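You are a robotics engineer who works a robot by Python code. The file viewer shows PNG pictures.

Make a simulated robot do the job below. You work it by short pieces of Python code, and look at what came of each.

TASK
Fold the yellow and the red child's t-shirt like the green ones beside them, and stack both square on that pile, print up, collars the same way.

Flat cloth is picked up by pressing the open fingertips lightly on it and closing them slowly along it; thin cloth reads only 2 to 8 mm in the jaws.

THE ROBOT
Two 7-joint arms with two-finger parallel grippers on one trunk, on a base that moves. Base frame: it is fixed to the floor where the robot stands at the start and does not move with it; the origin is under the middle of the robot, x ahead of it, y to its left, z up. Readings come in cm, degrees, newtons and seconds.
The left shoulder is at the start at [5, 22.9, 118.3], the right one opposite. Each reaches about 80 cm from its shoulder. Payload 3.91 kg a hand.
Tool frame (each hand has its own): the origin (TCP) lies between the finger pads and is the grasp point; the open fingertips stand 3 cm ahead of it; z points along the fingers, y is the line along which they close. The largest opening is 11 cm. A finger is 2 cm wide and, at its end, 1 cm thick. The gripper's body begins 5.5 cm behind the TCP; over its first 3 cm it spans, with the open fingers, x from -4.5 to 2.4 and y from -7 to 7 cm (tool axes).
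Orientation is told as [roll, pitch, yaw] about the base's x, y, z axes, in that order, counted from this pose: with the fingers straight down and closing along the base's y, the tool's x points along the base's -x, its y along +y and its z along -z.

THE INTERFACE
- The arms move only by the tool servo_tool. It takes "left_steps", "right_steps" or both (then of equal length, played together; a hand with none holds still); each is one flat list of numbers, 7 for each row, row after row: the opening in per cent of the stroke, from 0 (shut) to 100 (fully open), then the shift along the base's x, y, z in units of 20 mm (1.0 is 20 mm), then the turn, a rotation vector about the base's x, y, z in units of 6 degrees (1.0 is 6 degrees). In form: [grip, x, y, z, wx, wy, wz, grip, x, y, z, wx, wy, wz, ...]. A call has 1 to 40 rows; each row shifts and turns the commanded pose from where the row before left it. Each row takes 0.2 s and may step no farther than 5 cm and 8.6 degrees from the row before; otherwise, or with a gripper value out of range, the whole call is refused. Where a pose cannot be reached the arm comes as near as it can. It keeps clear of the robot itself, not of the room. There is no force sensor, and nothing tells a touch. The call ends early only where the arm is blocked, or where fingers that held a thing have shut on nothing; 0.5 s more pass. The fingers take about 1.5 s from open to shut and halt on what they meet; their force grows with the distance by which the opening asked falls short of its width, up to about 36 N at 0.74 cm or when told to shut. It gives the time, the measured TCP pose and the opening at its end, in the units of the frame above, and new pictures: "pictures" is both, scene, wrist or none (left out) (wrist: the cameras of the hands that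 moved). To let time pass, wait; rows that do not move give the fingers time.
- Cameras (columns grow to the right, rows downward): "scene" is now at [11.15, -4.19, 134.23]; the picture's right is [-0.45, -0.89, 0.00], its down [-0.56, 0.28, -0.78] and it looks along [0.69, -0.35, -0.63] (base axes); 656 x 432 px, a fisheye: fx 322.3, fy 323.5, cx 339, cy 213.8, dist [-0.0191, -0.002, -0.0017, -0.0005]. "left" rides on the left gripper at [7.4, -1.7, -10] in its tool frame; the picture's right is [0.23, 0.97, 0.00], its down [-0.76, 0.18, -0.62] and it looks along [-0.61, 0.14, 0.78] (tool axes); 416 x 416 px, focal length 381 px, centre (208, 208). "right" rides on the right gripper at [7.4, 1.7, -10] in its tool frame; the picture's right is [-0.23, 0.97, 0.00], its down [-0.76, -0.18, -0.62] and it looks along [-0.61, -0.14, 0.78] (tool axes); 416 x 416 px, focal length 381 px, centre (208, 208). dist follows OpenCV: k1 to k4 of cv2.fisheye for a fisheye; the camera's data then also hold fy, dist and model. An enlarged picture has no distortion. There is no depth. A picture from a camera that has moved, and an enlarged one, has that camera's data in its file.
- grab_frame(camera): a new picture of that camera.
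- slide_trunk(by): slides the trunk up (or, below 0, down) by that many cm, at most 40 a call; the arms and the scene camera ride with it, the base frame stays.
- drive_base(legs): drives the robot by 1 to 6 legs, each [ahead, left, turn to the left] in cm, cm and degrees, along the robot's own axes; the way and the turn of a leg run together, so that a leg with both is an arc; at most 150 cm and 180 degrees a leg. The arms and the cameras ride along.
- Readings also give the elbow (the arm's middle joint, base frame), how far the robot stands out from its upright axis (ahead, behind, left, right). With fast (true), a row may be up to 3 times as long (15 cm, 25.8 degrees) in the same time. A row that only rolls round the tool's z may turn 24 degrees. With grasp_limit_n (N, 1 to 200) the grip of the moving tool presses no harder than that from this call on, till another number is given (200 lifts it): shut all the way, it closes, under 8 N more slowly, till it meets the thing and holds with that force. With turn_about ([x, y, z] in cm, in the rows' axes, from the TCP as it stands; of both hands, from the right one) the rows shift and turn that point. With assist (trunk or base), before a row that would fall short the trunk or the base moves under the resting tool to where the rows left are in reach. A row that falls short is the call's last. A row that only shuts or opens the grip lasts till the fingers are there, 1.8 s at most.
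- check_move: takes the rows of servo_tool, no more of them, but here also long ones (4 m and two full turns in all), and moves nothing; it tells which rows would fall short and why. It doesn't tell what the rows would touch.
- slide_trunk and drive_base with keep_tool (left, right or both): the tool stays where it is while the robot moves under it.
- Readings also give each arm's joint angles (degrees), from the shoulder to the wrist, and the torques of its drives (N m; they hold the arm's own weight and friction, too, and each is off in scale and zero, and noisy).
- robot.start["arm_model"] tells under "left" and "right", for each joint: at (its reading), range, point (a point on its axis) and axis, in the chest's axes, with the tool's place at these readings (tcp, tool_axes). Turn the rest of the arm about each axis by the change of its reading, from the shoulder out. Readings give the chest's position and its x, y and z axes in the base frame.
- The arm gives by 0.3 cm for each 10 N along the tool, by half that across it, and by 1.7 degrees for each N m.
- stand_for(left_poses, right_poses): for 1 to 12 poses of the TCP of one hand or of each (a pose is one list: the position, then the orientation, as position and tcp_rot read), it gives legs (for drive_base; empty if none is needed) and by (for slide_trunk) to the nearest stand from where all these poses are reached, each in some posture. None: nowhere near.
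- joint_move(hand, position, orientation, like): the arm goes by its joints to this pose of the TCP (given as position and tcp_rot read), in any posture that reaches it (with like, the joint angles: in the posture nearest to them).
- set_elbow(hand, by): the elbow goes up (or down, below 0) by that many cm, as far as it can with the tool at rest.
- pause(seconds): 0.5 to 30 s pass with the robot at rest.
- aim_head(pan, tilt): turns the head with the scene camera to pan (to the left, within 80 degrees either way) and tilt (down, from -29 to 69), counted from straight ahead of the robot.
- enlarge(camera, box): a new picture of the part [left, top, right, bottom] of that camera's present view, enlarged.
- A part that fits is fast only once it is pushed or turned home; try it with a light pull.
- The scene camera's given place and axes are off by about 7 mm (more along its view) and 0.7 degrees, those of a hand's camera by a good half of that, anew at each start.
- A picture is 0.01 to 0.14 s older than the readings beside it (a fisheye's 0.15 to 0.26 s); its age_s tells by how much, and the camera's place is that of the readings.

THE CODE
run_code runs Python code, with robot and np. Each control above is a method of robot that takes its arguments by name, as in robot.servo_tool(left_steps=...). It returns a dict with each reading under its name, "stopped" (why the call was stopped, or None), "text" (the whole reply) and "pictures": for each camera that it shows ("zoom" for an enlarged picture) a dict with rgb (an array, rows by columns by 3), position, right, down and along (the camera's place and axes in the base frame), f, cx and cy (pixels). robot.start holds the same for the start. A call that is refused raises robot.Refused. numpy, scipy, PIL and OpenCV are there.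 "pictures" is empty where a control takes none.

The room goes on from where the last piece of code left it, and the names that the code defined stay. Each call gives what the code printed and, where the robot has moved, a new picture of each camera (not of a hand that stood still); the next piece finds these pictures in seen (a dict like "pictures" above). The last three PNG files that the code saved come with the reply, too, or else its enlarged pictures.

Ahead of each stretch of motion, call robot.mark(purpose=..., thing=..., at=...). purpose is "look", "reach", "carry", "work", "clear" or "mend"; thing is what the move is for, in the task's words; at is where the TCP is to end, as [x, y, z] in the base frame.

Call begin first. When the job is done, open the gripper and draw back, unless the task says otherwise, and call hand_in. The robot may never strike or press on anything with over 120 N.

Request:
begin()

```text
The code runs in /workdir/runs/start0.
t: 0.0
left_position: [41.62, -3.11, 106.17]
left_tcp_rot: [0.4, -0.3, 0.0]
left_width: 10.99
left_joint angles: [96.7, 9.6, -85.4, 91.5, 96.4, -95.8, 82.5]
left_joint torques: [14.74, 2.0, 6.48, -1.46, 0.22, 0.0, 0.23]
left_elbow: [35.7, 26.1, 122.1]
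right_position: [31.96, -42.77, 112.8]
right_tcp_rot: [-0.3, 0.1, -0.5]
right_width: 10.99
right_joint angles: [52.6, 88.8, -25.3, 115.2, -78.6, 115.1, -151.1]
right_joint torques: [5.28, 7.53, 4.42, -0.62, 0.03, 0.06, 0.0]
right_elbow: [7.31, -53.92, 118.8]
trunk travel left (down, up): [-40.3, 10.0]
robot x, y, heading: [0.02, 0.18, -0.2]
stands out: [46.0, 30.0, 31.0, 60.0]
chest position: [-0.0, 0.01, 118.3]
chest axes: [[1.0, 0.0, 0.0], [0.0, 1.0, 0.0], [0.0, 0.0, 1.0]]
head pan, tilt: [-27.0, 38.8]
at 0 s; pictures: scene, right, left
```

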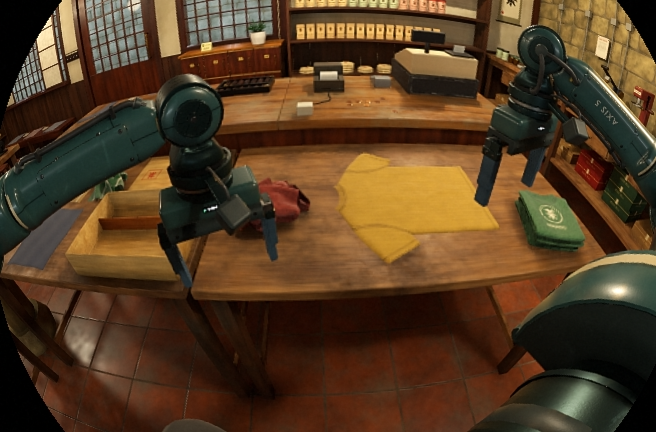

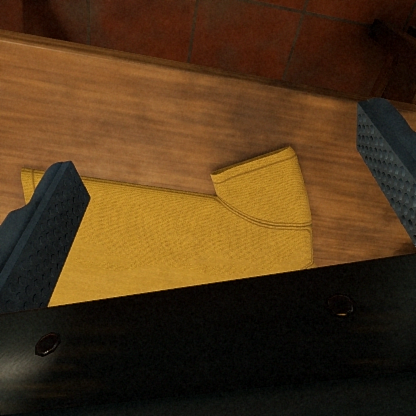

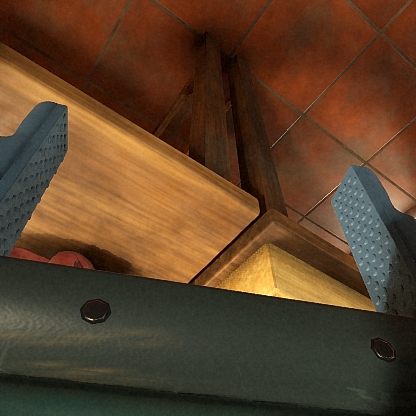

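```python
import numpy as np, cv2, json
from PIL import Image
print(robot.start.keys())
print({k:(v if k!='rgb' else v.shape) for k,v in robot.start['pictures']['scene'].items()})
print(robot.start['arm_model'])
Z={}
for n,b in dict(green=[500,175,600,265],yellow=[320,130,510,280],red=[230,160,330,250]).items():
    r=robot.enlarge(camera='scene',box=b)
    Z[n]=r['pictures']['zoom']
    print({k:(v if k!='rgb' else v.shape) for k,v in Z[n].items()})
```

```text
dict_keys(['stopped', 'text', 't', 'left_position', 'left_tcp_rot', 'left_width', 'left_joint angles', 'left_joint torques', 'left_elbow', 'right_position', 'right_tcp_rot', 'right_width', 'right_joint angles', 'right_joint torques', 'right_elbow', 'trunk travel left (down, up)', 'robot x, y, heading', 'stands out', 'chest position', 'chest axes', 'head pan, tilt', 'pictures', 'arm_model'])
{'position': array([ 11.15,  -4.19, 134.23]), 'right': array([-0.454, -0.891,  0.   ]), 'down': array([-0.5582,  0.2844, -0.7795]), 'along': array([ 0.6945, -0.3539, -0.6265]), 'f': 322.3, 'cx': 339.0, 'cy': 213.8, 'fy': 323.5, 'dist': array([-0.0191, -0.002 , -0.0017, -0.0005]), 'model': 'fisheye', 'age_s': 0.188, 'rgb': (432, 656, 3)}
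{'left': {'at': [96.72, 9.6, -85.42, 91.55, 96.41, -95.81, 82.47], 'range': [[-66.0, 170.0], [-23.0, 147.0], [-147.0, 147.0], [2.0, 144.0], [-164.0, 164.0], [-115.0, 115.0], [-172.0, 172.0]], 'point': [[5.0, 16.46, 0.0], [5.0, 22.9, 0.0], [14.11, 24.45, 1.07], [35.67, 26.1, 3.77], [38.87, 16.91, 4.93], [41.51, -3.23, 6.88], [41.54, -3.19, 1.38]], 'axis': [[0.0, -1.0, 0.0], [-0.117, 0.0, 0.9931], [-0.9792, -0.1667, -0.1154], [0.1299, -0.0788, -0.9884], [-0.1292, 0.987, -0.0956], [-0.9914, -0.1304, -0.0069], [-0.0061, -0.0065, 1.0]], 'slides': [False, False, False, False, False, False, False], 'tcp': [41.62, -3.1, -12.12], 'tool_axes': [[-1.0, 0.0006, -0.0061], [0.0006, 1.0, 0.0065], [0.0061, 0.0065, -1.0]]}, 'right': {'at': [52.56, 88.77, -25.26, 115.16, -78.6, 115.09, -151.06], 'range': [[-66.0, 170.0], [-23.0, 147.0], [-147.0, 147.0], [2.0, 144.0], [-164.0, 164.0], [-115.0, 115.0], [-172.0, 172.0]], 'point': [[5.0, -16.46, 0.0], [5.0, -22.9, 0.0], [5.16, -32.2, -0.12], [7.31, -53.87, 0.51], [15.74, -51.52, 4.92], [32.0, -42.68, 13.5], [32.0, -42.7, 8.0]], 'axis': [[0.0, -1.0, 0.0], [-0.6079, 0.0, -0.794], [0.0171, -0.9998, -0.0131], [-0.4585, -0.0195, 0.8885], [0.797, 0.4334, 0.4207], [-0.4761, 0.8794, -0.004], [-0.0013, -0.0052, -1.0]], 'slides': [False, False, False, False, False, False, False], 'tcp': [31.98, -42.77, -5.5], 'tool_axes': [[-1.0, 0.0088, 0.0012], [0.0088, 0.9999, -0.0052], [-0.0013, -0.0052, -1.0]]}}
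{'position': array([ 11.15,  -4.19, 134.23]), 'right': array([-0.454, -0.891,  0.   ]), 'down': array([-0.5582,  0.2844, -0.7795]), 'along': array([ 0.6945, -0.3539, -0.6265]), 'f': 1213.5, 'cx': -666.5, 'cy': 295.9, 'age_s': 0.188, 'rgb': (656, 656, 3)}
{'position': array([ 11.15,  -4.19, 134.23]), 'right': array([-0.454, -0.891,  0.   ]), 'down': array([-0.5582,  0.2844, -0.7795]), 'along': array([ 0.6945, -0.3539, -0.6265]), 'f': 982.2, 'cx': 59.1, 'cy': 359.7, 'age_s': 0.188, 'rgb': (656, 656, 3)}
{'position': array([ 11.15,  -4.19, 134.23]), 'right': array([-0.454, -0.891,  0.   ]), 'down': array([-0.5582,  0.2844, -0.7795]), 'along': array([ 0.6945, -0.3539, -0.6265]), 'f': 2000.4, 'cx': 712.1, 'cy': 385.9, 'age_s': 0.188, 'rgb': (656, 656, 3)}
at 0 s; pictures: 002_zoom.png, 003_zoom.png, 004_zoom.png
```

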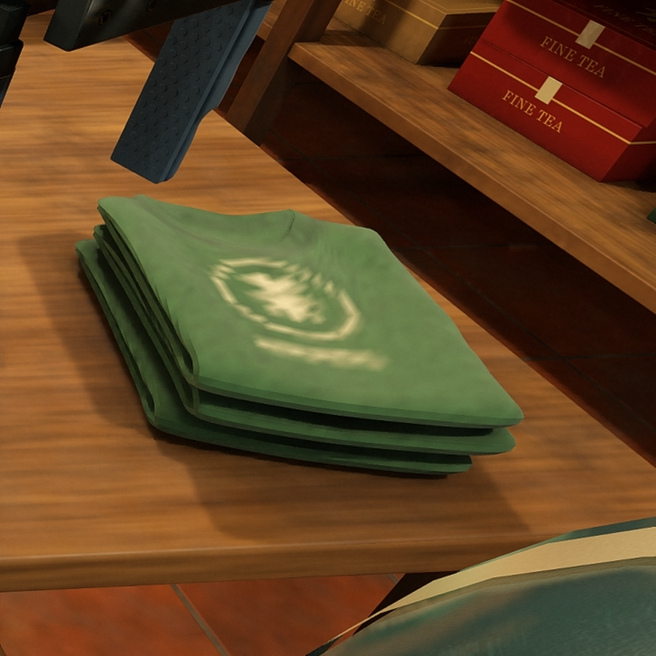

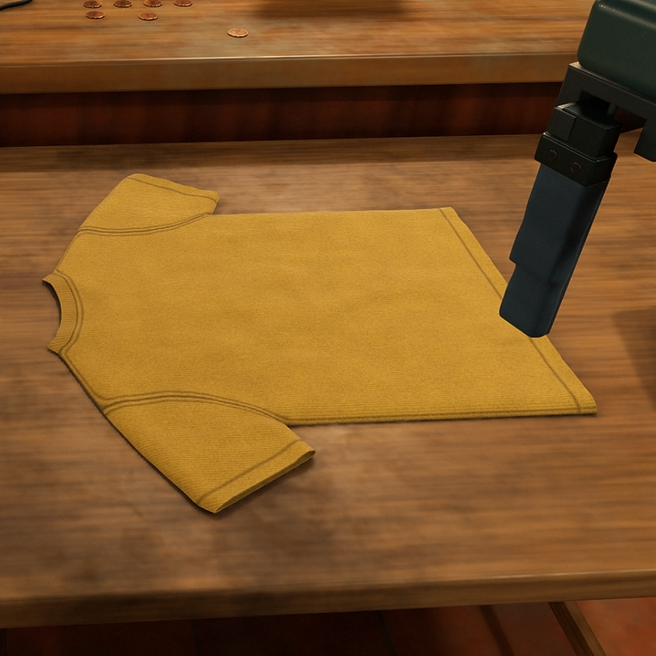

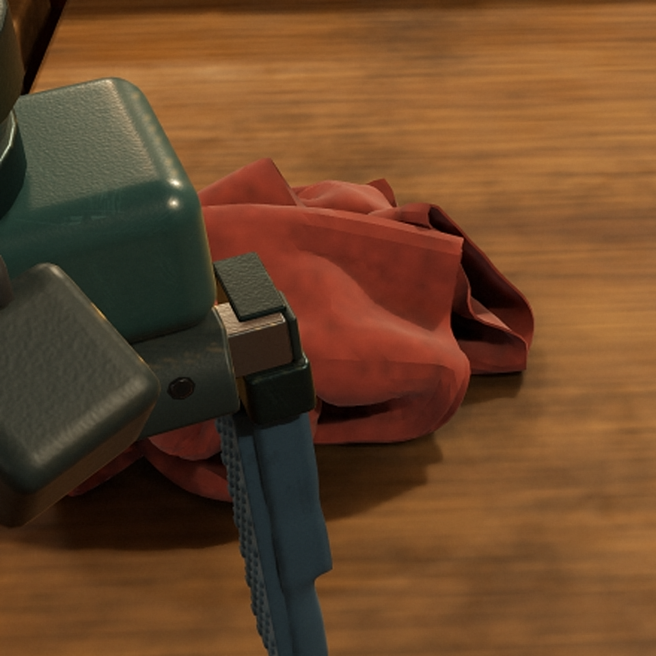

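```python
def ray(c,u,v):
    if c.get('model')=='fisheye':
        K=np.array([[c['f'],0,c['cx']],[0,c['fy'],c['cy']],[0,0,1.]])
        xd=(u-c['cx'])/c['f']; yd=(v-c['cy'])/c['fy']
        td=np.hypot(xd,yd); th=td; k=c['dist']
        for _ in range(20):
            th=td/(1+k[0]*th**2+k[1]*th**4+k[2]*th**6+k[3]*th**8)
        s=np.sin(th)/max(td,1e-9)
        d=np.array([xd*s,yd*s,np.cos(th)])
    else:
        d=np.array([(u-c['cx'])/c['f'],(v-c['cy'])/c['f'],1.])
    w=d[0]*np.array(c['right'])+d[1]*np.array(c['down'])+d[2]*np.array(c['along'])
    return np.array(c['position'],float),w/np.linalg.norm(w)
def onz(c,u,v,z):
    p,d=ray(c,u,v); return p+d*(z-p[2])/d[2]
def tri(*obs):
    A=np.zeros((3,3));b=np.zeros(3);rs=[]
    for c,u,v in obs:
        p,d=ray(c,u,v);M=np.eye(3)-np.outer(d,d);A+=M;b+=M@p;rs.append((p,M))
    x=np.linalg.solve(A,b)
    return x,[round(float(np.linalg.norm(M@(x-p))),2) for p,M in rs]
def proj(c,P):
    P=np.asarray(P,float); d=P-np.array(c['position'])
    x=d@np.array(c['right']);y=d@np.array(c['down']);z=d@np.array(c['along'])
    if c.get('model')=='fisheye':
        r=np.hypot(x,y);th=np.arctan2(r,z);k=c['dist']
        td=th*(1+k[0]*th**2+k[1]*th**4+k[2]*th**6+k[3]*th**8)
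        s=td/np.maximum(r,1e-9)
        return c['cx']+c['f']*x*s,c['cy']+c['fy']*y*s
    zz=np.where(z>1e-3,z,np.nan)
    return c['cx']+c['f']*x/zz,c['cy']+c['f']*y/zz
np.set_printoptions(precision=2,suppress=True,linewidth=150)
S0=robot.start['pictures']
R0=S0['right'];L0=S0['left']
print(tri((Z['yellow'],216,513),(R0,292,147)))
print(tri((Z['yellow'],315,452),(R0,211,175)))
print(tri((Z['yellow'],597,411),(R0,22,169)))
print(tri((Z['yellow'],104,411),(R0,312,226)))
print(tri((S0['scene'],192,292),(L0,258,203)))
```

```text
(array([ 49.77, -36.6 ,  80.65]), [0.26, 0.26])
(array([ 51.88, -47.47,  80.16]), [0.21, 0.21])
(array([ 45.56, -72.16,  79.41]), [0.15, 0.15])
(array([ 63.8 , -35.04,  80.26]), [0.37, 0.37])
(array([56.94,  6.  , 84.9 ]), [0.04, 0.04])
at 0 s; pictures: none, as the robot has not moved
```

```python
def topdown(cams,z,x0,x1,y0,y1,s=8,ang=0,org=(0,0),grid=5,name='top.png'):
    # local frame (a,b) rotated by ang about org; picture: up = +a, left = +b
    H=int((x1-x0)*s);W=int((y1-y0)*s)
    a=x1-(np.arange(H)+.5)/s; b=y1-(np.arange(W)+.5)/s
    A,B=np.meshgrid(a,b,indexing='ij')
    ca,sa=np.cos(np.radians(ang)),np.sin(np.radians(ang))
    P=np.stack([org[0]+ca*A-sa*B,org[1]+sa*A+ca*B,np.full_like(A,z)],-1)
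    out=np.zeros((H,W,3),np.uint8)
    for c in cams:
        u,v=proj(c,P); h,w=c['rgb'].shape[:2]
        u=np.nan_to_num(u,nan=-9);v=np.nan_to_num(v,nan=-9)
        m=(u>=0)&(u<w-1)&(v>=0)&(v<h-1)
        im=cv2.remap(np.ascontiguousarray(c['rgb']),(u-.5).astype(np.float32),(v-.5).astype(np.float32),cv2.INTER_CUBIC)
        out[m]=im[m]
    if grid:
        o=out.copy()
        for g in np.arange(np.ceil(x0/grid)*grid,x1,grid):
            r=int((x1-g)*s); cv2.line(o,(0,r),(W,r),(255,255,255),1)
        for g in np.arange(np.ceil(y0/grid)*grid,y1,grid):
            r=int((y1-g)*s); cv2.line(o,(r,0),(r,H),(255,255,255),1)
        out=cv2.addWeighted(out,.8,o,.2,0)
        for g in np.arange(np.ceil(x0/grid)*grid,x1,grid):
            cv2.putText(out,'%d'%g,(2,int((x1-g)*s)+4),0,.38,(0,255,255),1)
        for g in np.arange(np.ceil(y0/grid)*grid,y1,grid):
            cv2.putText(out,'%d'%g,(int((y1-g)*s)-10,11),0,.38,(0,255,255),1)
    if name: Image.fromarray(out).save(name)
    return out
_=topdown([S0['scene'],Z['yellow'],Z['green'],Z['red']],80,0,125,-130,30,s=7,grid=10)
```

```text
at 0 s; pictures: top.png
```

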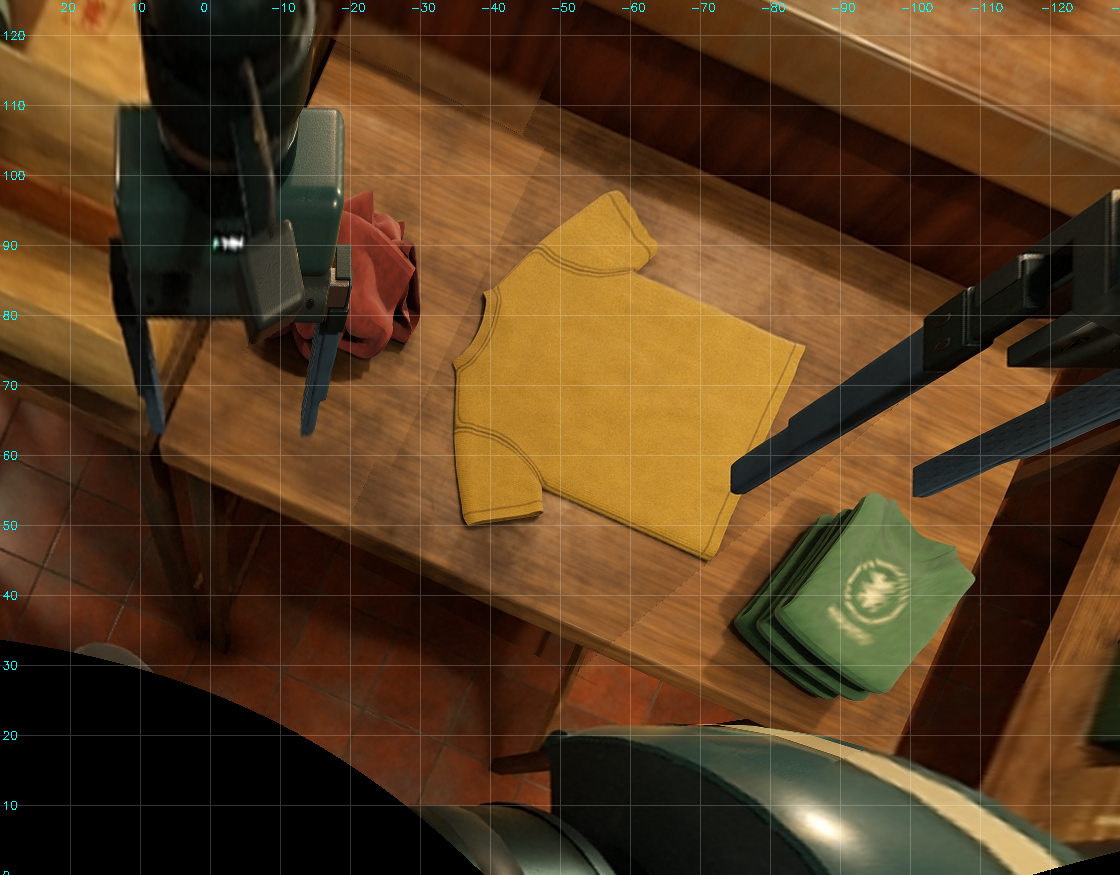

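```python
for n,b in dict(under=[170,200,560,432],green2=[512,185,592,255],left=[0,130,220,330]).items():
    r=robot.enlarge(camera='scene',box=b)
    Z[n]=r['pictures']['zoom']
```

```text
at 0 s; pictures: 005_zoom.png, 006_zoom.png, 007_zoom.png
```

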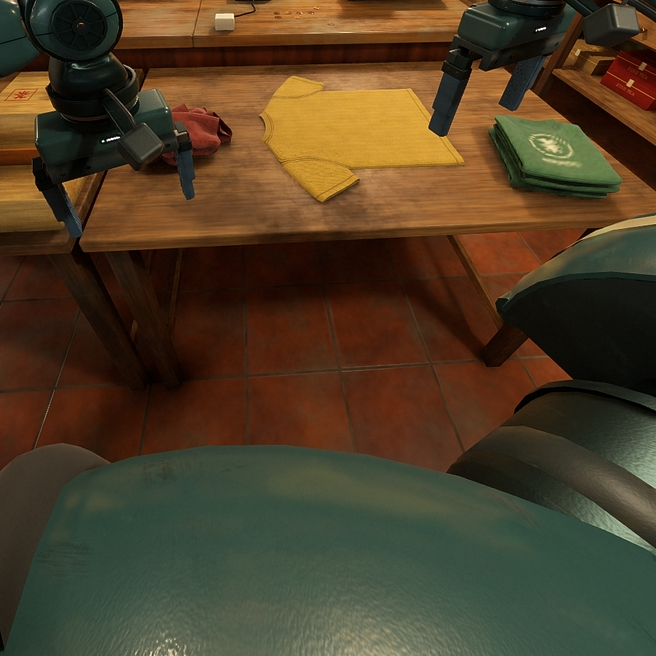

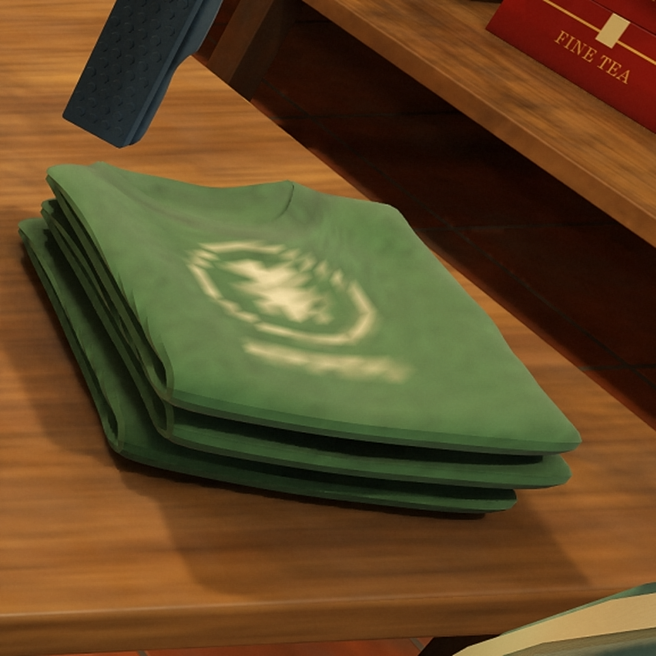

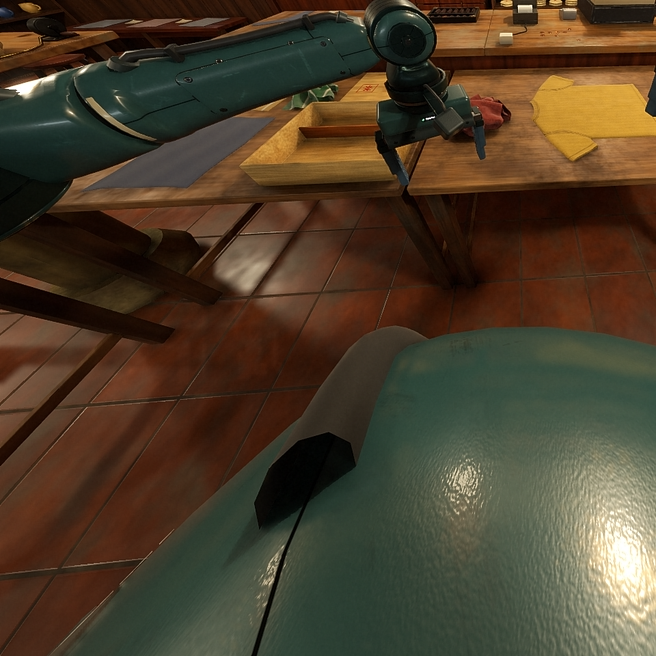

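```python
U=Z['under']
e=[onz(U,u,v,80) for u,v in [(82,238),(300,230),(500,220),(640,212)]]
print(np.array(e))
e=np.array(e); pf=np.polyfit(e[:,1],e[:,0],1); print(pf,np.degrees(np.arctan(pf[0])))
ANG=-22.5
def toT(p):
    ca,sa=np.cos(np.radians(ANG)),np.sin(np.radians(ANG)); p=np.asarray(p,float)
    return np.array([ca*p[0]+sa*p[1],-sa*p[0]+ca*p[1],*p[2:]])
def toB(p):
    ca,sa=np.cos(np.radians(ANG)),np.sin(np.radians(ANG)); p=np.asarray(p,float)
    return np.array([ca*p[0]-sa*p[1],sa*p[0]+ca*p[1],*p[2:]])
print('edge',[toT(x) for x in e])
print('legs',[toT(onz(U,u,v,0)) for u,v in [(180,385),(165,388),(497,367),(482,358)]])
Y=Z['yellow']
for n,(u,v) in dict(nearSl_out=(216,513),nearSl_in=(315,452),nearPit=(289,426),nearHem=(597,411),farHem=(452,208),farPit=(214,214),farSl_in=(219,193),farSl_out=(135,174),farSh=(79,231),farNeck=(42,279),nearNeck=(48,347),nearSh=(104,411)).items():
    print(n,toT(onz(Y,u,v,80.3)))
G=Z['green2']
for z in (84,85,86,87):
    print(z,[toT(onz(G,u,v,z))[:2] for u,v in [(50,168),(167,400),(580,440),(400,208)]])
print([toT(onz(G,u,v,80.5))[:2] for u,v in [(20,228),(115,455),(515,505)]])
_=topdown([S0['scene'],Z['yellow'],Z['green'],Z['red']],80,45,125,-90,40,s=8,ang=ANG,grid=10)
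```

```text
[[ 62.38   6.61  80.  ]
 [ 46.08 -29.3   80.  ]
 [ 30.93 -64.17  80.  ]
 [ 19.97 -90.02  80.  ]]
[ 0.44 59.24] 23.69126038748805
edge [array([55.1 , 29.98, 80.  ]), array([53.78, -9.43, 80.  ]), array([ 53.14, -47.45,  80.  ]), array([ 52.9 , -75.53,  80.  ])]
legs [array([57.23, 24.22,  0.  ]), array([56.75, 28.94,  0.  ]), array([ 54.25, -80.84,   0.  ]), array([ 57.32, -77.34,   0.  ])]
nearSl_out [ 59.99 -14.94  80.3 ]
nearSl_in [ 65.69 -23.98  80.3 ]
nearPit [ 68.81 -22.73  80.3 ]
nearHem [ 68.6  -48.47  80.3 ]
farHem [101.64 -49.43  80.3 ]
farPit [102.41 -23.43  80.3 ]
farSl_in [106.88 -24.9   80.3 ]
farSl_out [111.98 -16.21  80.3 ]
farSh [100.08  -8.64  80.3 ]
farNeck [91.46 -4.19 80.3 ]
nearNeck [80.67 -4.03 80.3 ]
nearSh [71.79 -8.03 80.3 ]
84 [array([ 81.03, -61.44]), array([ 61.6 , -55.78]), array([ 57.47, -73.33]), array([ 75.66, -78.82])]
85 [array([ 79.65, -60.21]), array([ 60.61, -54.66]), array([ 56.56, -71.86]), array([ 74.39, -77.24])]
86 [array([ 78.28, -58.98]), array([ 59.62, -53.55]), array([ 55.66, -70.4 ]), array([ 73.12, -75.66])]
87 [array([ 76.9 , -57.75]), array([ 58.63, -52.43]), array([ 54.75, -68.93]), array([ 71.85, -74.09])]
[array([ 79.96, -60.4 ]), array([ 61.46, -54.62]), array([ 56.75, -71.66])]
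at 0 s; pictures: top.png
```

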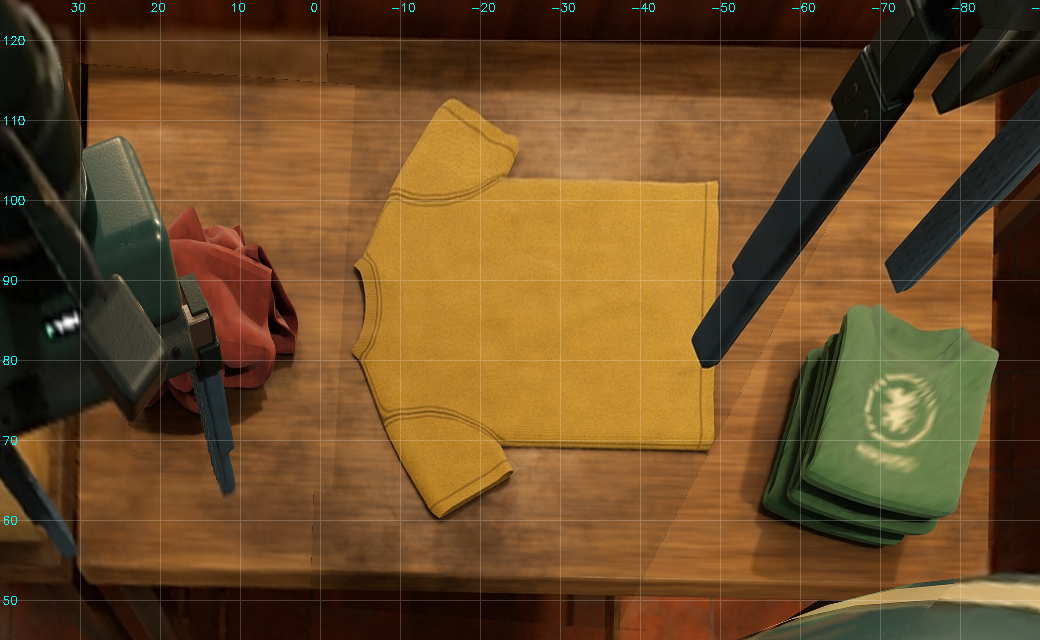

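```python
for z in (120,110,80,30,10):
    print(z,[onz(U,u,v,z)[:2] for u,v in [(110,462),(250,447),(400,460),(40,447)]])
Lz=Z['left']
for z in (120,110,80,30,10):
    print(z,[onz(Lz,u,v,z)[:2] for u,v in [(390,326),(350,345),(300,420),(520,328)]])
from scipy.spatial.transform import Rotation as Rot
ANG=-23.5
R_DOWN=np.diag([-1.,1,-1])
def rpy2R(rpy): return Rot.from_euler('xyz',rpy,degrees=True).as_matrix()@R_DOWN
def R2rpy(R): return Rot.from_matrix(R@R_DOWN.T).as_euler('xyz',degrees=True)
def pose(pT,yaw=0,tilt=0):
    Rm=Rot.from_euler('z',ANG,degrees=True)*Rot.from_euler('y',-tilt,degrees=True)*Rot.from_euler('z',yaw,degrees=True)
    return list(toB(pT))+list(Rm.as_euler('xyz',degrees=True))
for tilt in (0,20,35):
    r=robot.stand_for(left_poses=[pose([100,-10,83],0,tilt),pose([70,-10,83],0,0)],right_poses=[pose([100,-46,83],0,tilt),pose([70,-46,83],0,0)])
    print(tilt,r)
```

```text
120 [array([15.54, -1.24]), array([13.96, -5.12]), array([11.64, -9.  ]), array([16.88,  0.62])]
110 [array([18.62,  0.84]), array([15.93, -5.77]), array([ 11.98, -12.38]), array([20.91,  4.  ])]
80 [array([27.87,  7.06]), array([21.85, -7.73]), array([ 13.  , -22.51]), array([32.99, 14.14])]
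30 [array([43.3 , 17.44]), array([ 31.71, -10.99]), array([ 14.71, -39.41]), array([53.12, 31.03])]
10 [array([49.46, 21.59]), array([ 35.66, -12.29]), array([ 15.39, -46.17]), array([61.18, 37.79])]
120 [array([16.77,  0.23]), array([16.84,  1.8 ]), array([15.28,  3.31]), array([14.03, -4.98])]
110 [array([20.71,  3.33]), array([20.84,  6.01]), array([18.18,  8.59]), array([16.06, -5.54])]
80 [array([32.55, 12.64]), array([32.83, 18.64]), array([26.89, 24.41]), array([22.13, -7.21])]
30 [array([52.29, 28.16]), array([52.83, 39.69]), array([41.4 , 50.78]), array([32.26, -9.99])]
10 [array([60.18, 34.36]), array([60.83, 48.11]), array([47.2 , 61.32]), array([ 36.31, -11.11])]
0 {'stopped': None, 'text': 'legs: None\nby: None', 'legs': None, 'by': None, 'pictures': {}}
20 {'stopped': None, 'text': 'legs: [[30.0, -30.0, 0.0], [0.0, 0.0, -30.0]]\nby: -20.0', 'legs': [[30.0, -30.0, 0.0], [0.0, 0.0, -30.0]], 'by': -20.0, 'pictures': {}}
35 {'stopped': None, 'text': 'legs: [[30.0, -30.0, 0.0], [0.0, 0.0, -30.0]]\nby: -10.0', 'legs': [[30.0, -30.0, 0.0], [0.0, 0.0, -30.0]], 'by': -10.0, 'pictures': {}}
at 0 s; pictures: scene
```

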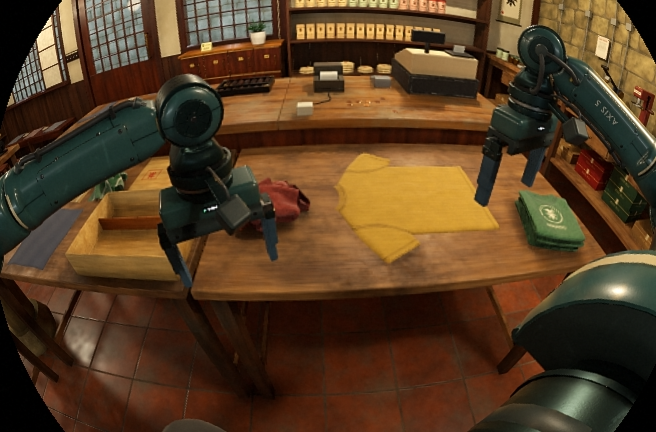

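```python
st=dict(robot.start)
def cur(h): return np.array(st[h+'_position'],float), rpy2R(st[h+'_tcp_rot'])
def longrow(p0,R0,p1,R1,g=100):
    return [g,*((np.array(p1)-p0)/2),*(Rot.from_matrix(R1@R0.T).as_rotvec(degrees=True)/6)]
p0,R0_=cur('right')
for z in (95,85,76,66):
    Rt=rpy2R([0,0,0])
    rows=longrow(p0,R0_,[35,-15,z],Rt,0)+longrow(np.array([35,-15,z]),Rt,[32,0,z],Rt,0)
    for i in range(14): rows+=[0,-1,0,0,0,0,0]
    r=robot.check_move(right_steps=[float(x) for x in rows]); print(z,r['text'][:900]); print()
```

```text
95 right hand would fall short: row 2, 3, 4, 5, 6, 7, 8, 9, 10, 11, 12, 13, 14, 15, 16 (row 2: the arm would meet the other arm; short by 9.9 cm and 0.0 degrees; no clear posture reaches the last pose from here; it does with the base -20.0 cm ahead and 0.0 to the left; with assist the robot looks for a place from which the rows are in reach)

85 right hand would fall short: row 8, 9, 10, 11, 12, 13, 14, 15, 16 (row 8: the arm would meet the robot's body; short by 1.0 cm and 0.0 degrees; no clear posture reaches the last pose from here; it does with the base -20.0 cm ahead and 0.0 to the left; with assist the robot looks for a place from which the rows are in reach)

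76 right hand would fall short: row 8, 9, 10, 11, 12, 13, 14, 15, 16 (row 8: the arm would meet the robot's body; short by 1.0 cm and 0.0 degrees; no clear posture reaches the last pose from here; it does with the base -20.0 cm ahead and 0.0 to the left; with assist the robot looks for a place from which the rows are in reach)

66 right hand would fall short: row 8, 9, 10, 11, 12, 13, 14, 15, 16 (row 8: the arm would meet the robot's body; short by 1.1 cm and 0.0 degrees; no clear posture reaches the last pose from here; it does with the base -20.0 cm ahead and 0.0 to the left; with assist the robot looks for a place from which the rows are in reach)
at 0 s; pictures: scene
```

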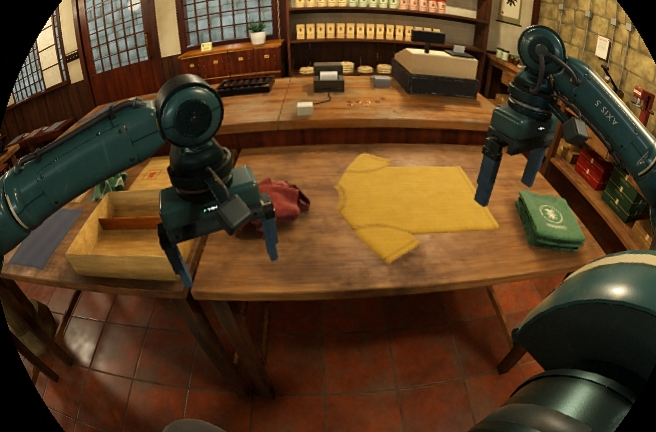

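```python
def upd(r):
    for k,v in r.items():
        if k not in('pictures','text'): st[k]=v
    return r
def leg_to(a,b,head):
    x,y,h=st['robot x, y, heading']; d=toB([a,b])-np.array([x,y])
    h0=np.radians(h); d=np.array([np.cos(h0)*d[0]+np.sin(h0)*d[1],-np.sin(h0)*d[0]+np.cos(h0)*d[1]])
    th=np.radians(head-h)
    V=np.eye(2) if abs(th)<1e-4 else np.array([[np.sin(th),-(1-np.cos(th))],[1-np.cos(th),np.sin(th)]])/th
    v=np.linalg.solve(V,d); return [float(v[0]),float(v[1]),float(head-h)]
print([toT(x) for x in e], toT(onz(Y,48,347,80.3)),toT(onz(Y,597,411,80.3)))
lg=leg_to(36,-26,ANG); print(lg)
robot.mark(purpose='reach',thing='yellow t-shirt',at=[float(x) for x in toB([77,-29,106])])
r=upd(robot.drive_base(legs=[lg])); print(r['text'])
robot.mark(purpose='look',thing='yellow t-shirt',at=[float(x) for x in st['left_position']])
r=upd(robot.aim_head(pan=0,tilt=55)); print(r['text'])
print(toT(st['robot x, y, heading'][:2]))
```

```text
[array([54.57, 30.93, 80.  ]), array([53.94, -8.49, 80.  ]), array([ 53.96, -46.51,  80.  ]), array([ 54.21, -74.6 ,  80.  ])] [80.73 -2.62 80.3 ] [ 69.44 -47.27  80.3 ]
[30.233413278912202, -33.14212873280642, -23.3]
t: 3.7
left_position: [59.69, -57.67, 106.17]
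left_tcp_rot: [0.4, -0.3, -23.6]
left_width: 10.99
left_joint angles: [96.7, 9.6, -85.4, 91.6, 96.4, -95.8, 82.5]
left_joint torques: [14.66, 2.29, 6.52, -1.48, 0.2, 0.02, 0.19]
left_elbow: [65.89, -28.5, 122.11]
right_position: [35.02, -90.21, 112.79]
right_tcp_rot: [-0.3, 0.1, -24.0]
right_width: 10.99
right_joint angles: [52.6, 88.8, -25.3, 115.2, -78.6, 115.1, -151.1]
right_joint torques: [5.32, 7.48, 4.5, -0.45, 0.02, 0.1, -0.03]
right_elbow: [8.0, -90.5, 118.78]
trunk travel left (down, up): [-40.3, 10.0]
robot x, y, heading: [22.19, -38.52, -23.3]
stands out: [46.0, 30.0, 31.0, 60.0]
chest position: [22.78, -38.22, 118.28]
chest axes: [[0.9169, -0.399, -0.0003], [0.399, 0.9169, 0.0002], [0.0002, -0.0003, 1.0]]
head pan, tilt: [-27.0, 38.8]
t: 5.0
left_position: [59.69, -57.67, 106.18]
left_tcp_rot: [0.4, -0.3, -23.6]
left_width: 10.99
left_joint angles: [96.7, 9.6, -85.4, 91.5, 96.4, -95.8, 82.5]
left_joint torques: [14.68, 1.84, 6.64, -1.34, 0.18, 0.01, 0.23]
left_elbow: [65.89, -28.5, 122.11]
right_position: [35.01, -90.21, 112.81]
right_tcp_rot: [-0.3, 0.1, -24.0]
right_width: 10.99
right_joint angles: [52.6, 88.8, -25.3, 115.2, -78.6, 115.1, -151.1]
right_joint torques: [5.22, 7.59, 4.49, -0.56, 0.03, 0.08, -0.02]
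right_elbow: [8.0, -90.5, 118.78]
trunk travel left (down, up): [-40.3, 10.0]
robot x, y, heading: [22.2, -38.55, -23.3]
stands out: [46.0, 30.0, 31.0, 60.0]
chest position: [22.77, -38.22, 118.28]
chest axes: [[0.9169, -0.3991, 0.0], [0.3991, 0.9169, 0.0], [0.0, 0.0, 1.0]]
head pan, tilt: [0.0, 55.0]
[ 35.73 -26.5 ]
at 5 s; pictures: scene, right, left
```

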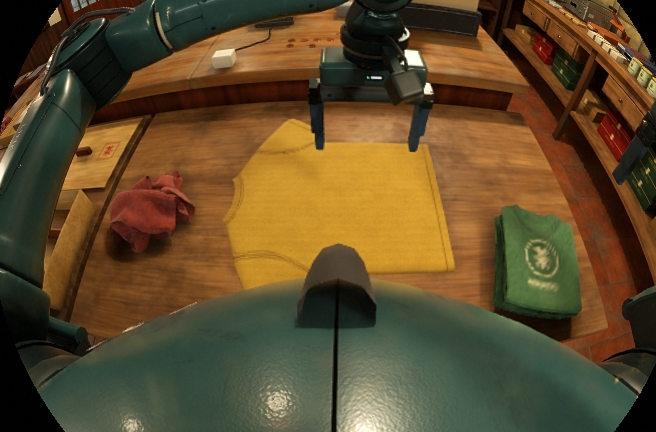

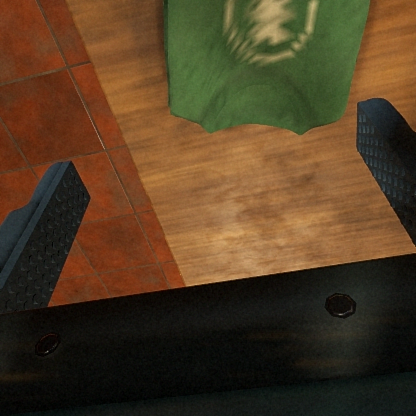

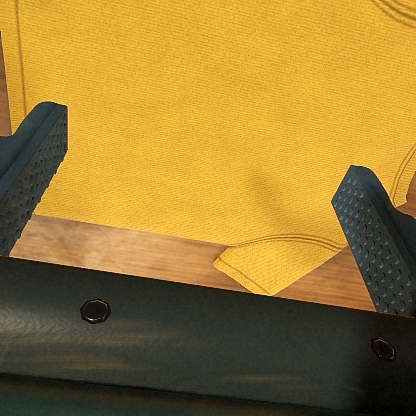

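```python
S1=dict(seen)
Z1={}
for n,b in dict(yellow=[215,100,465,300],green=[480,195,600,330],red=[100,160,205,265]).items():
    Z1[n]=robot.enlarge(camera='scene',box=b)['pictures']['zoom']
```

```text
at 5 s; pictures: 020_zoom.png, 021_zoom.png, 022_zoom.png
```

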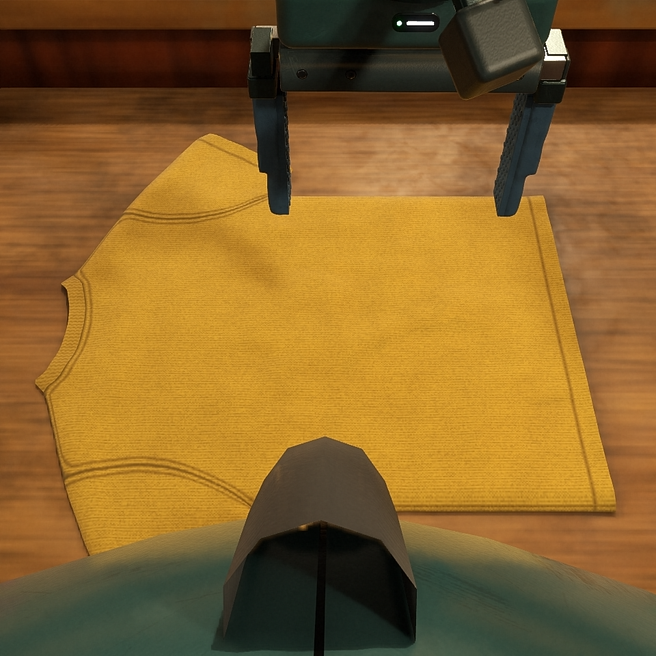

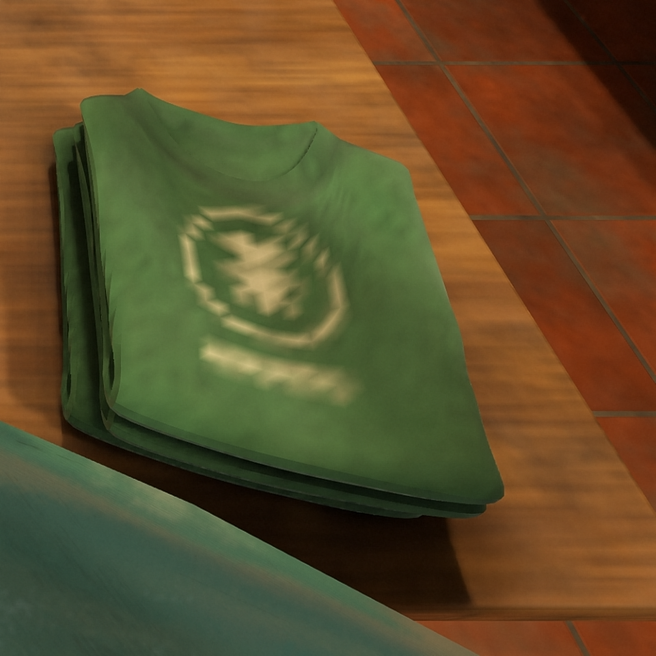

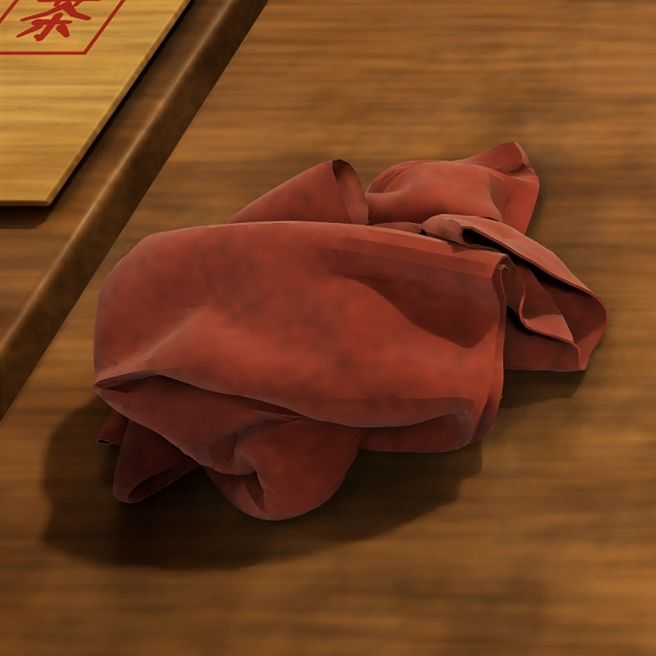

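```python
Y1=Z1['yellow'];G1=Z1['green'];L1=S1['left'];R1=S1['right']
def T(*o):
    x,e=tri(*o); return toT(x),e
print('nearHem',T((Y,597,412),(Y1,616,512)))
print('farHem',T((Y,452,208),(Y1,544,196)))
print('farNeck',T((Y,42,279),(Y1,61,284)))
print('nearNeck',T((Y,48,347),(Y1,35,382)))
print('farSlOut',T((Y,135,174),(Y1,210,134),(L1,273,295)),T((Y1,210,134),(L1,273,295)))
print('farSlIn',T((Y,219,193),(L1,213,263)))
print('green neckR',T((G,292,182),(G1,318,123),(R1,208,133)))
print('green neckL',T((G1,138,89),(R1,301,135)))
print('green cornerR',T((G,400,208),(G1,410,170),(R1,171,112)))
print('green cornerL',T((G,50,168),(G1,82,100),(R1,344,115)))
print('green foldR',T((G,580,440),(G1,503,492)))
print('green foldL',T((G,167,400),(G1,113,410)))
a=topdown([Y,Y1],80.3,52,118,-55,5,s=11,ang=ANG,grid=5,name='top.png')
a=topdown([G1],84.5,50,90,-85,-45,s=16,ang=ANG,grid=5,name='top2.png')
```

```text
nearHem (array([ 69.93, -47.5 ,  79.82]), [0.16, 0.16])
farHem (array([102.86, -47.58,  80.26]), [0.26, 0.26])
farNeck (array([91.55, -2.55, 80.37]), [0.09, 0.09])
nearNeck (array([81.08, -2.52, 80.21]), [0.18, 0.18])
farSlOut (array([108.26, -13.72,  83.3 ]), [0.76, 0.98, 1.01]) (array([102.07, -15.82,  88.81]), [0.3, 0.3])
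farSlIn (array([105.23, -22.13,  82.05]), [0.6, 0.6])
green neckR (array([ 79.39, -72.03,  84.74]), [0.44, 0.02, 0.44])
green neckL (array([ 82.03, -61.98,  85.  ]), [0.25, 0.25])
green cornerR (array([ 75.72, -75.18,  85.4 ]), [0.49, 0.07, 0.54])
green cornerL (array([ 80.16, -57.74,  85.86]), [0.52, 0.14, 0.39])
green foldR (array([ 58.15, -71.23,  84.64]), [0.12, 0.12])
green foldL (array([ 62.12, -54.12,  84.46]), [0.07, 0.07])
at 5 s; pictures: top.png, top2.png
```

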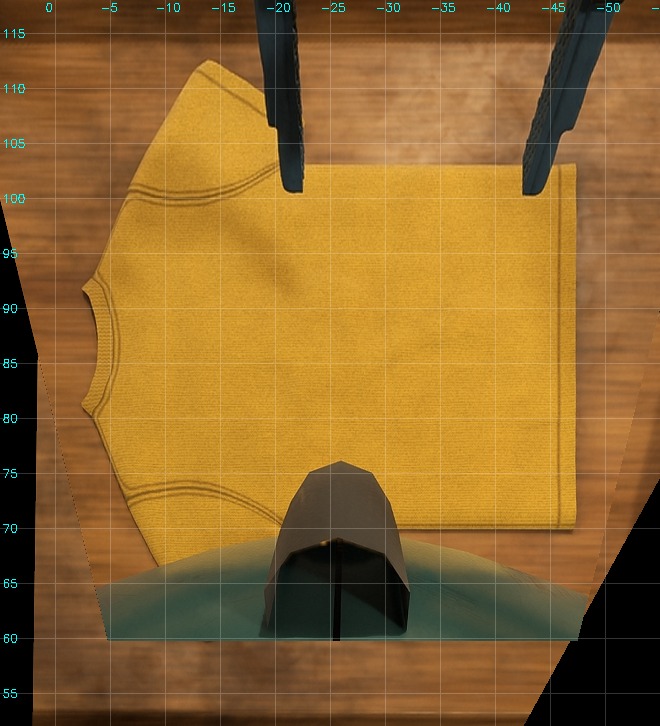

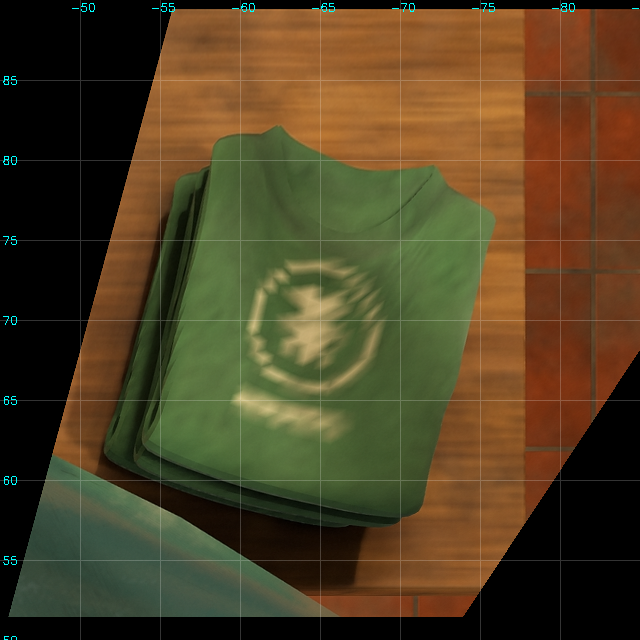

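```python
from scipy.interpolate import PchipInterpolator, CubicSpline
from scipy.spatial.transform import Slerp
RT=Rot.from_euler('z',ANG,degrees=True).as_matrix()
def ori(yaw=0,tilt=0,tdir=None):
    """tool matrix (base). yaw: hand turn in table frame; tilt: fingers lean toward direction tdir (default = yaw)"""
    if tdir is None: tdir=yaw
    ax=np.array([np.sin(np.radians(tdir)),-np.cos(np.radians(tdir)),0])
    return RT@Rot.from_rotvec(ax*np.radians(tilt)).as_matrix()@Rot.from_euler('z',yaw,degrees=True).as_matrix()@R_DOWN
def W(a,b,z,yaw=0,tilt=0,g=0,tdir=None):
    """waypoint by fingertip point (table frame); z = lowest fingertip edge; g opening in cm"""
    R=ori(yaw,tilt,tdir)
    tip=toB([a,b,z+0.9*abs(R[2,0])])
    return (tip,R,g)
cmd={}
def sync(hs=('left','right')):
    for h in hs:
        p,R=cur(h); g=cmd[h][2] if h in cmd else 11.
        cmd[h]=(p+3*R[:,2],R,g)
sync()
def plan(paths,start=None,v=3.6,w=7.5,n=None,ease=True,nmin=3):
    start=start or cmd
    dense={};N=400
    K=max(len(p) for p in paths.values())
    seg=np.zeros(K)
    for h,p in paths.items():
        q=[start[h]]+list(p); assert len(p)==K
        for i in range(K):
            seg[i]=max(seg[i],np.linalg.norm(q[i+1][0]-q[i][0])/v,Rot.from_matrix(q[i+1][1]@q[i][1].T).magnitude()*57.3/w,abs(q[i+1][2]-q[i][2])/2.,.05)
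    ts=np.r_[0,np.cumsum(seg)]
    F={}
    for h,p in paths.items():
        q=[start[h]]+list(p)
        P=np.array([toT(x[0]) for x in q])
        F[h]=(PchipInterpolator(ts,P),Slerp(ts,Rot.from_matrix([x[1] for x in q])),np.array([x[2] for x in q],float))
    m=n or max(nmin,int(np.ceil(ts[-1]))+(2 if ease else 0))
    while True:
        wts=np.ones(m)
        if ease and m>=4: wts[0]=wts[-1]=.35; wts[1]=min(wts[1],.75); wts[-2]=min(wts[-2],.75)
        s=np.minimum(np.r_[0,np.cumsum(wts)]/wts.sum()*ts[-1],ts[-1])
        rows={};ok=True
        for h in paths:
            f,sl,g=F[h]; Rm=sl(s).as_matrix()
            tcp=np.array([toB(x) for x in f(s)])-3*Rm[:,:,2]
            d=np.diff(tcp,axis=0); rv=np.array([Rot.from_matrix(Rm[i+1]@Rm[i].T).as_rotvec(degrees=True) for i in range(m)])
            if np.linalg.norm(d,axis=1).max()>4.9 or np.linalg.norm(rv,axis=1).max()>8.5: ok=False
            gg=np.clip(np.interp(s[1:],ts,g)/11*100,0,100)
            rows[h]=np.c_[gg,d/2,rv/6]
        if ok: break
        m+=1
    end=dict(start); end.update({h:p[-1] for h,p in paths.items()})
    return rows,end
def cat(*rs): return {h:np.vstack([r[h] for r in rs]) for h in rs[0]}
def kw(rows): return {h+'_steps':[float(x) for x in r.ravel()] for h,r in rows.items()}
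def chk(*legs,**k):
    """legs: dicts hand->waypoints; checks them as long rows"""
    rows={h:[] for h in legs[0]}
    for h in rows:
        p=cmd[h]
        for L in legs:
            for q in L[h]:
                rows[h].append(longrow(p[0]-3*p[1][:,2],p[1],q[0]-3*q[1][:,2],q[1],q[2]/11*100)); p=q
    print(robot.check_move(**kw({h:np.array(r) for h,r in rows.items()}))['text'])
def rep():
    for h in ('left','right'):
        p,R=cur(h); tip=p+3*R[:,2]
        print(h,'tipT',toT(tip),'low',round(tip[2]-.9*abs(R[2,0]),2),'err',toT(tip-cmd[h][0]),'rot',round(Rot.from_matrix(R@cmd[h][1].T).magnitude()*57.3,1),'w',st[h+'_width'],'\n   q',st[h+'_joint angles'],'tq',st[h+'_joint torques'],'elb',toT(st[h+'_elbow']))
    print('t',st['t'],'stopped',st['stopped'],'chest z',st['chest position'][2])
def play(rows,end,quiet=False,**k):
    m=len(next(iter(rows.values())))
    for i in range(0,m,40):
        r=upd(robot.servo_tool(**kw({h:x[i:i+40] for h,x in rows.items()}),**k))
        if r['stopped']: break
    cmd.update(end)
    if r['stopped']:
        print('STOPPED',r['text']); rep(); sync(list(rows)); raise RuntimeError('stopped')
    if not quiet: rep()
    return r
def go(paths,quiet=False,pictures=None,**k):
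    rows,end=plan(paths,**k)
    return play(rows,end,quiet,**({'pictures':pictures} if pictures else {}))
def mark(p,t,w): robot.mark(purpose=p,thing=t,at=[float(x) for x in (w[0]-3*w[1][:,2])])
def arc(g0,g1,z0,z1,hmax,y0,y1,t0,t1,n=8,g=0,td0=None,td1=None):
    out=[]
    for i in range(1,n+1):
        th=np.pi*i/n; s=(1-np.cos(th))/2; u=i/n
        p=np.array(g0)*(1-s)+np.array(g1)*s
        out.append(W(p[0],p[1],z0*(1-s)+z1*s+hmax*np.sin(th),y0+(y1-y0)*u,t0+(t1-t0)*u,g,None if td0 is None else td0+(td1-td0)*u))
    return out
ap=dict(left=[W(66,-19,92,25,10,4.5),W(64.5,-17.6,80.3,30,15,4.5)],right=[W(70,-47,92,0,10,4.5),W(71.3,-44,80.3,0,15,4.5)])
fo=dict(left=arc((64.5,-17.6),(90,-17.6),80.3,81.5,10,30,-30,15,-25),right=arc((71.3,-42),(83.3,-42),80.3,81.2,4.7,0,0,15,-30))
chk(ap,fo)
ap2=dict(left=[W(100,-17.6,88,-30,15,4.5),W(108.3,-17.6,80.3,-30,33,4.5)],right=[W(95,-44,88,0,0,4.5),W(101.5,-44,80.3,0,15,4.5)])
fo2=dict(left=arc((108.3,-17.6),(82.8,-17.6),80.3,81.5,10,-30,30,33,40),right=arc((101.5,-42),(89.5,-42),80.3,81.2,4.7,0,0,15,45))
chk(ap,fo,ap2,fo2)
```

```text
left hand would fall short: row 10 (row 10: the arm is stretched; short by 1.2 cm and 3.0 degrees; the last pose is in reach with the trunk moved by -5.0 cm; with assist the robot looks for a place from which the rows are in reach)
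left hand would fall short: row 10 (row 10: the arm is stretched; short by 1.2 cm and 3.0 degrees; another posture of the arm reaches the last pose; with assist the robot looks for a place from which the rows are in reach)
at 5 s; pictures: scene
```

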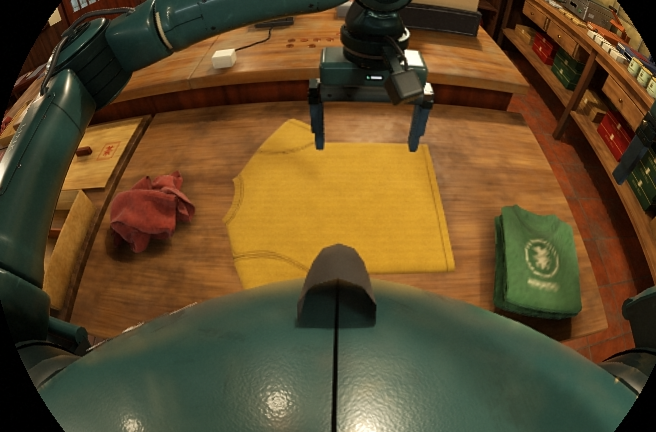

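```python
fo=dict(left=arc((64.5,-17.6),(90,-17.6),80.3,81.5,10,30,-30,15,-15),right=arc((71.3,-42),(83.3,-42),80.3,81.2,4.7,0,0,15,-30))
chk(ap,fo,ap2,fo2)
P=dict(left=[W(65.5,-18.5,91,25,12,4.8),W(64.5,-17.6,82.5,30,15,4.5)],right=[W(70.5,-47,92,0,12,4.8),W(71.3,-44,82.5,0,15,4.5)])
mark('reach','yellow t-shirt',P['left'][-1])
r=go(P)
```

```text
every row is in reach
left tipT [ 64.51 -17.65  82.68] low 82.45 err [ 0.01 -0.05 -0.05] rot 0.3 w 4.59 
   q [78.0, 21.8, -113.4, 130.6, 53.8, -89.5, 145.5] tq [11.58, 1.69, 5.0, 1.68, 0.09, -0.2, 0.18] elb [ 69.78   6.77 111.52]
right tipT [ 71.28 -44.    82.67] low 82.44 err [-0.02 -0.   -0.06] rot 0.3 w 4.59 
   q [37.6, 51.0, -65.9, 131.1, -139.7, 90.6, -109.1] tq [7.55, 4.33, 3.84, 4.02, -0.14, -0.04, -0.04] elb [ 54.56 -71.79 102.3 ]
t 8.2 stopped None chest z 118.36
at 8 s; pictures: scene, right, left
```

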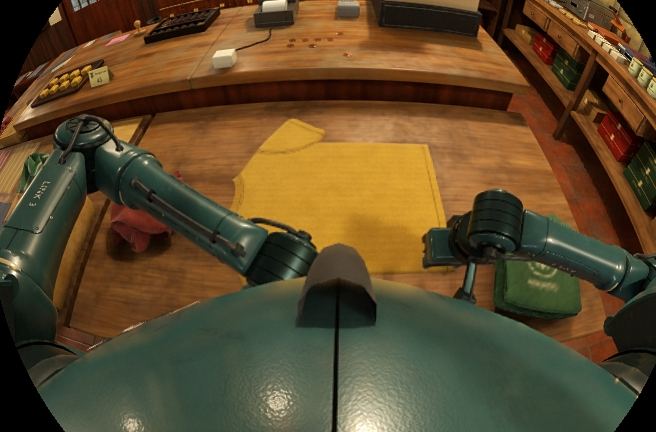

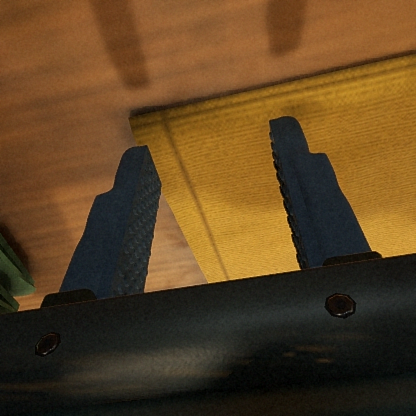

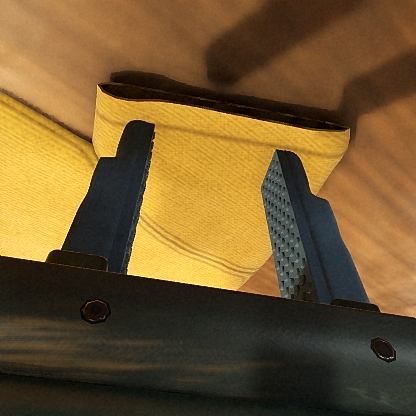

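```python
cl,cr=seen['left'],seen['right']
for z in (80.0,80.5,81):
    print(z,'sleeve',toT(onz(cl,98,85,z)),toT(onz(cl,350,129,z)),'hem',toT(onz(cr,129,116,z)),toT(onz(cr,415,53,z)))
print(T((cl,98,85),(Y,315,452)),T((cl,350,129),(Y,216,513)),T((cr,129,116),(Y1,616,512)))
def draw(c,pts,name,scale=2):
    im=cv2.resize(np.ascontiguousarray(c['rgb']),None,fx=scale,fy=scale,interpolation=cv2.INTER_CUBIC)
    for p in pts:
        u,v=proj(c,p)
        if np.isfinite(u): cv2.circle(im,(int(u*scale),int(v*scale)),3,(0,255,255),-1)
    if name: Image.fromarray(im).save(name)
    return im
def tips(w):
    return [w[0]+s*w[1][:,1]*w[2]/2+t*w[1][:,0]*.9 for s in(-1,1) for t in (-1,1)]
a=draw(cl,tips(cmd['left'])+tips(ap['left'][-1]),None);b=draw(cr,tips(cmd['right'])+tips(ap['right'][-1]),None)
Image.fromarray(np.hstack([a,b])).save('w.png')
```

```text
80.0 sleeve [ 67.04 -21.74  80.  ] [ 60.9  -12.46  80.  ] hem [ 70.73 -47.32  80.  ] [ 70.83 -35.47  80.  ]
80.5 sleeve [ 66.63 -21.84  80.5 ] [ 60.72 -12.9   80.5 ] hem [ 70.36 -47.13  80.5 ] [ 70.45 -35.72  80.5 ]
81 sleeve [ 66.23 -21.94  81.  ] [ 60.55 -13.35  81.  ] hem [ 69.98 -46.94  81.  ] [ 70.07 -35.98  81.  ]
(array([ 65.14, -22.22,  81.76]), [0.37, 0.37]) (array([ 60.18, -13.64,  80.94]), [0.41, 0.41]) (array([ 68.82, -46.31,  82.53]), [0.05, 0.05])
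at 8 s; pictures: w.png
```

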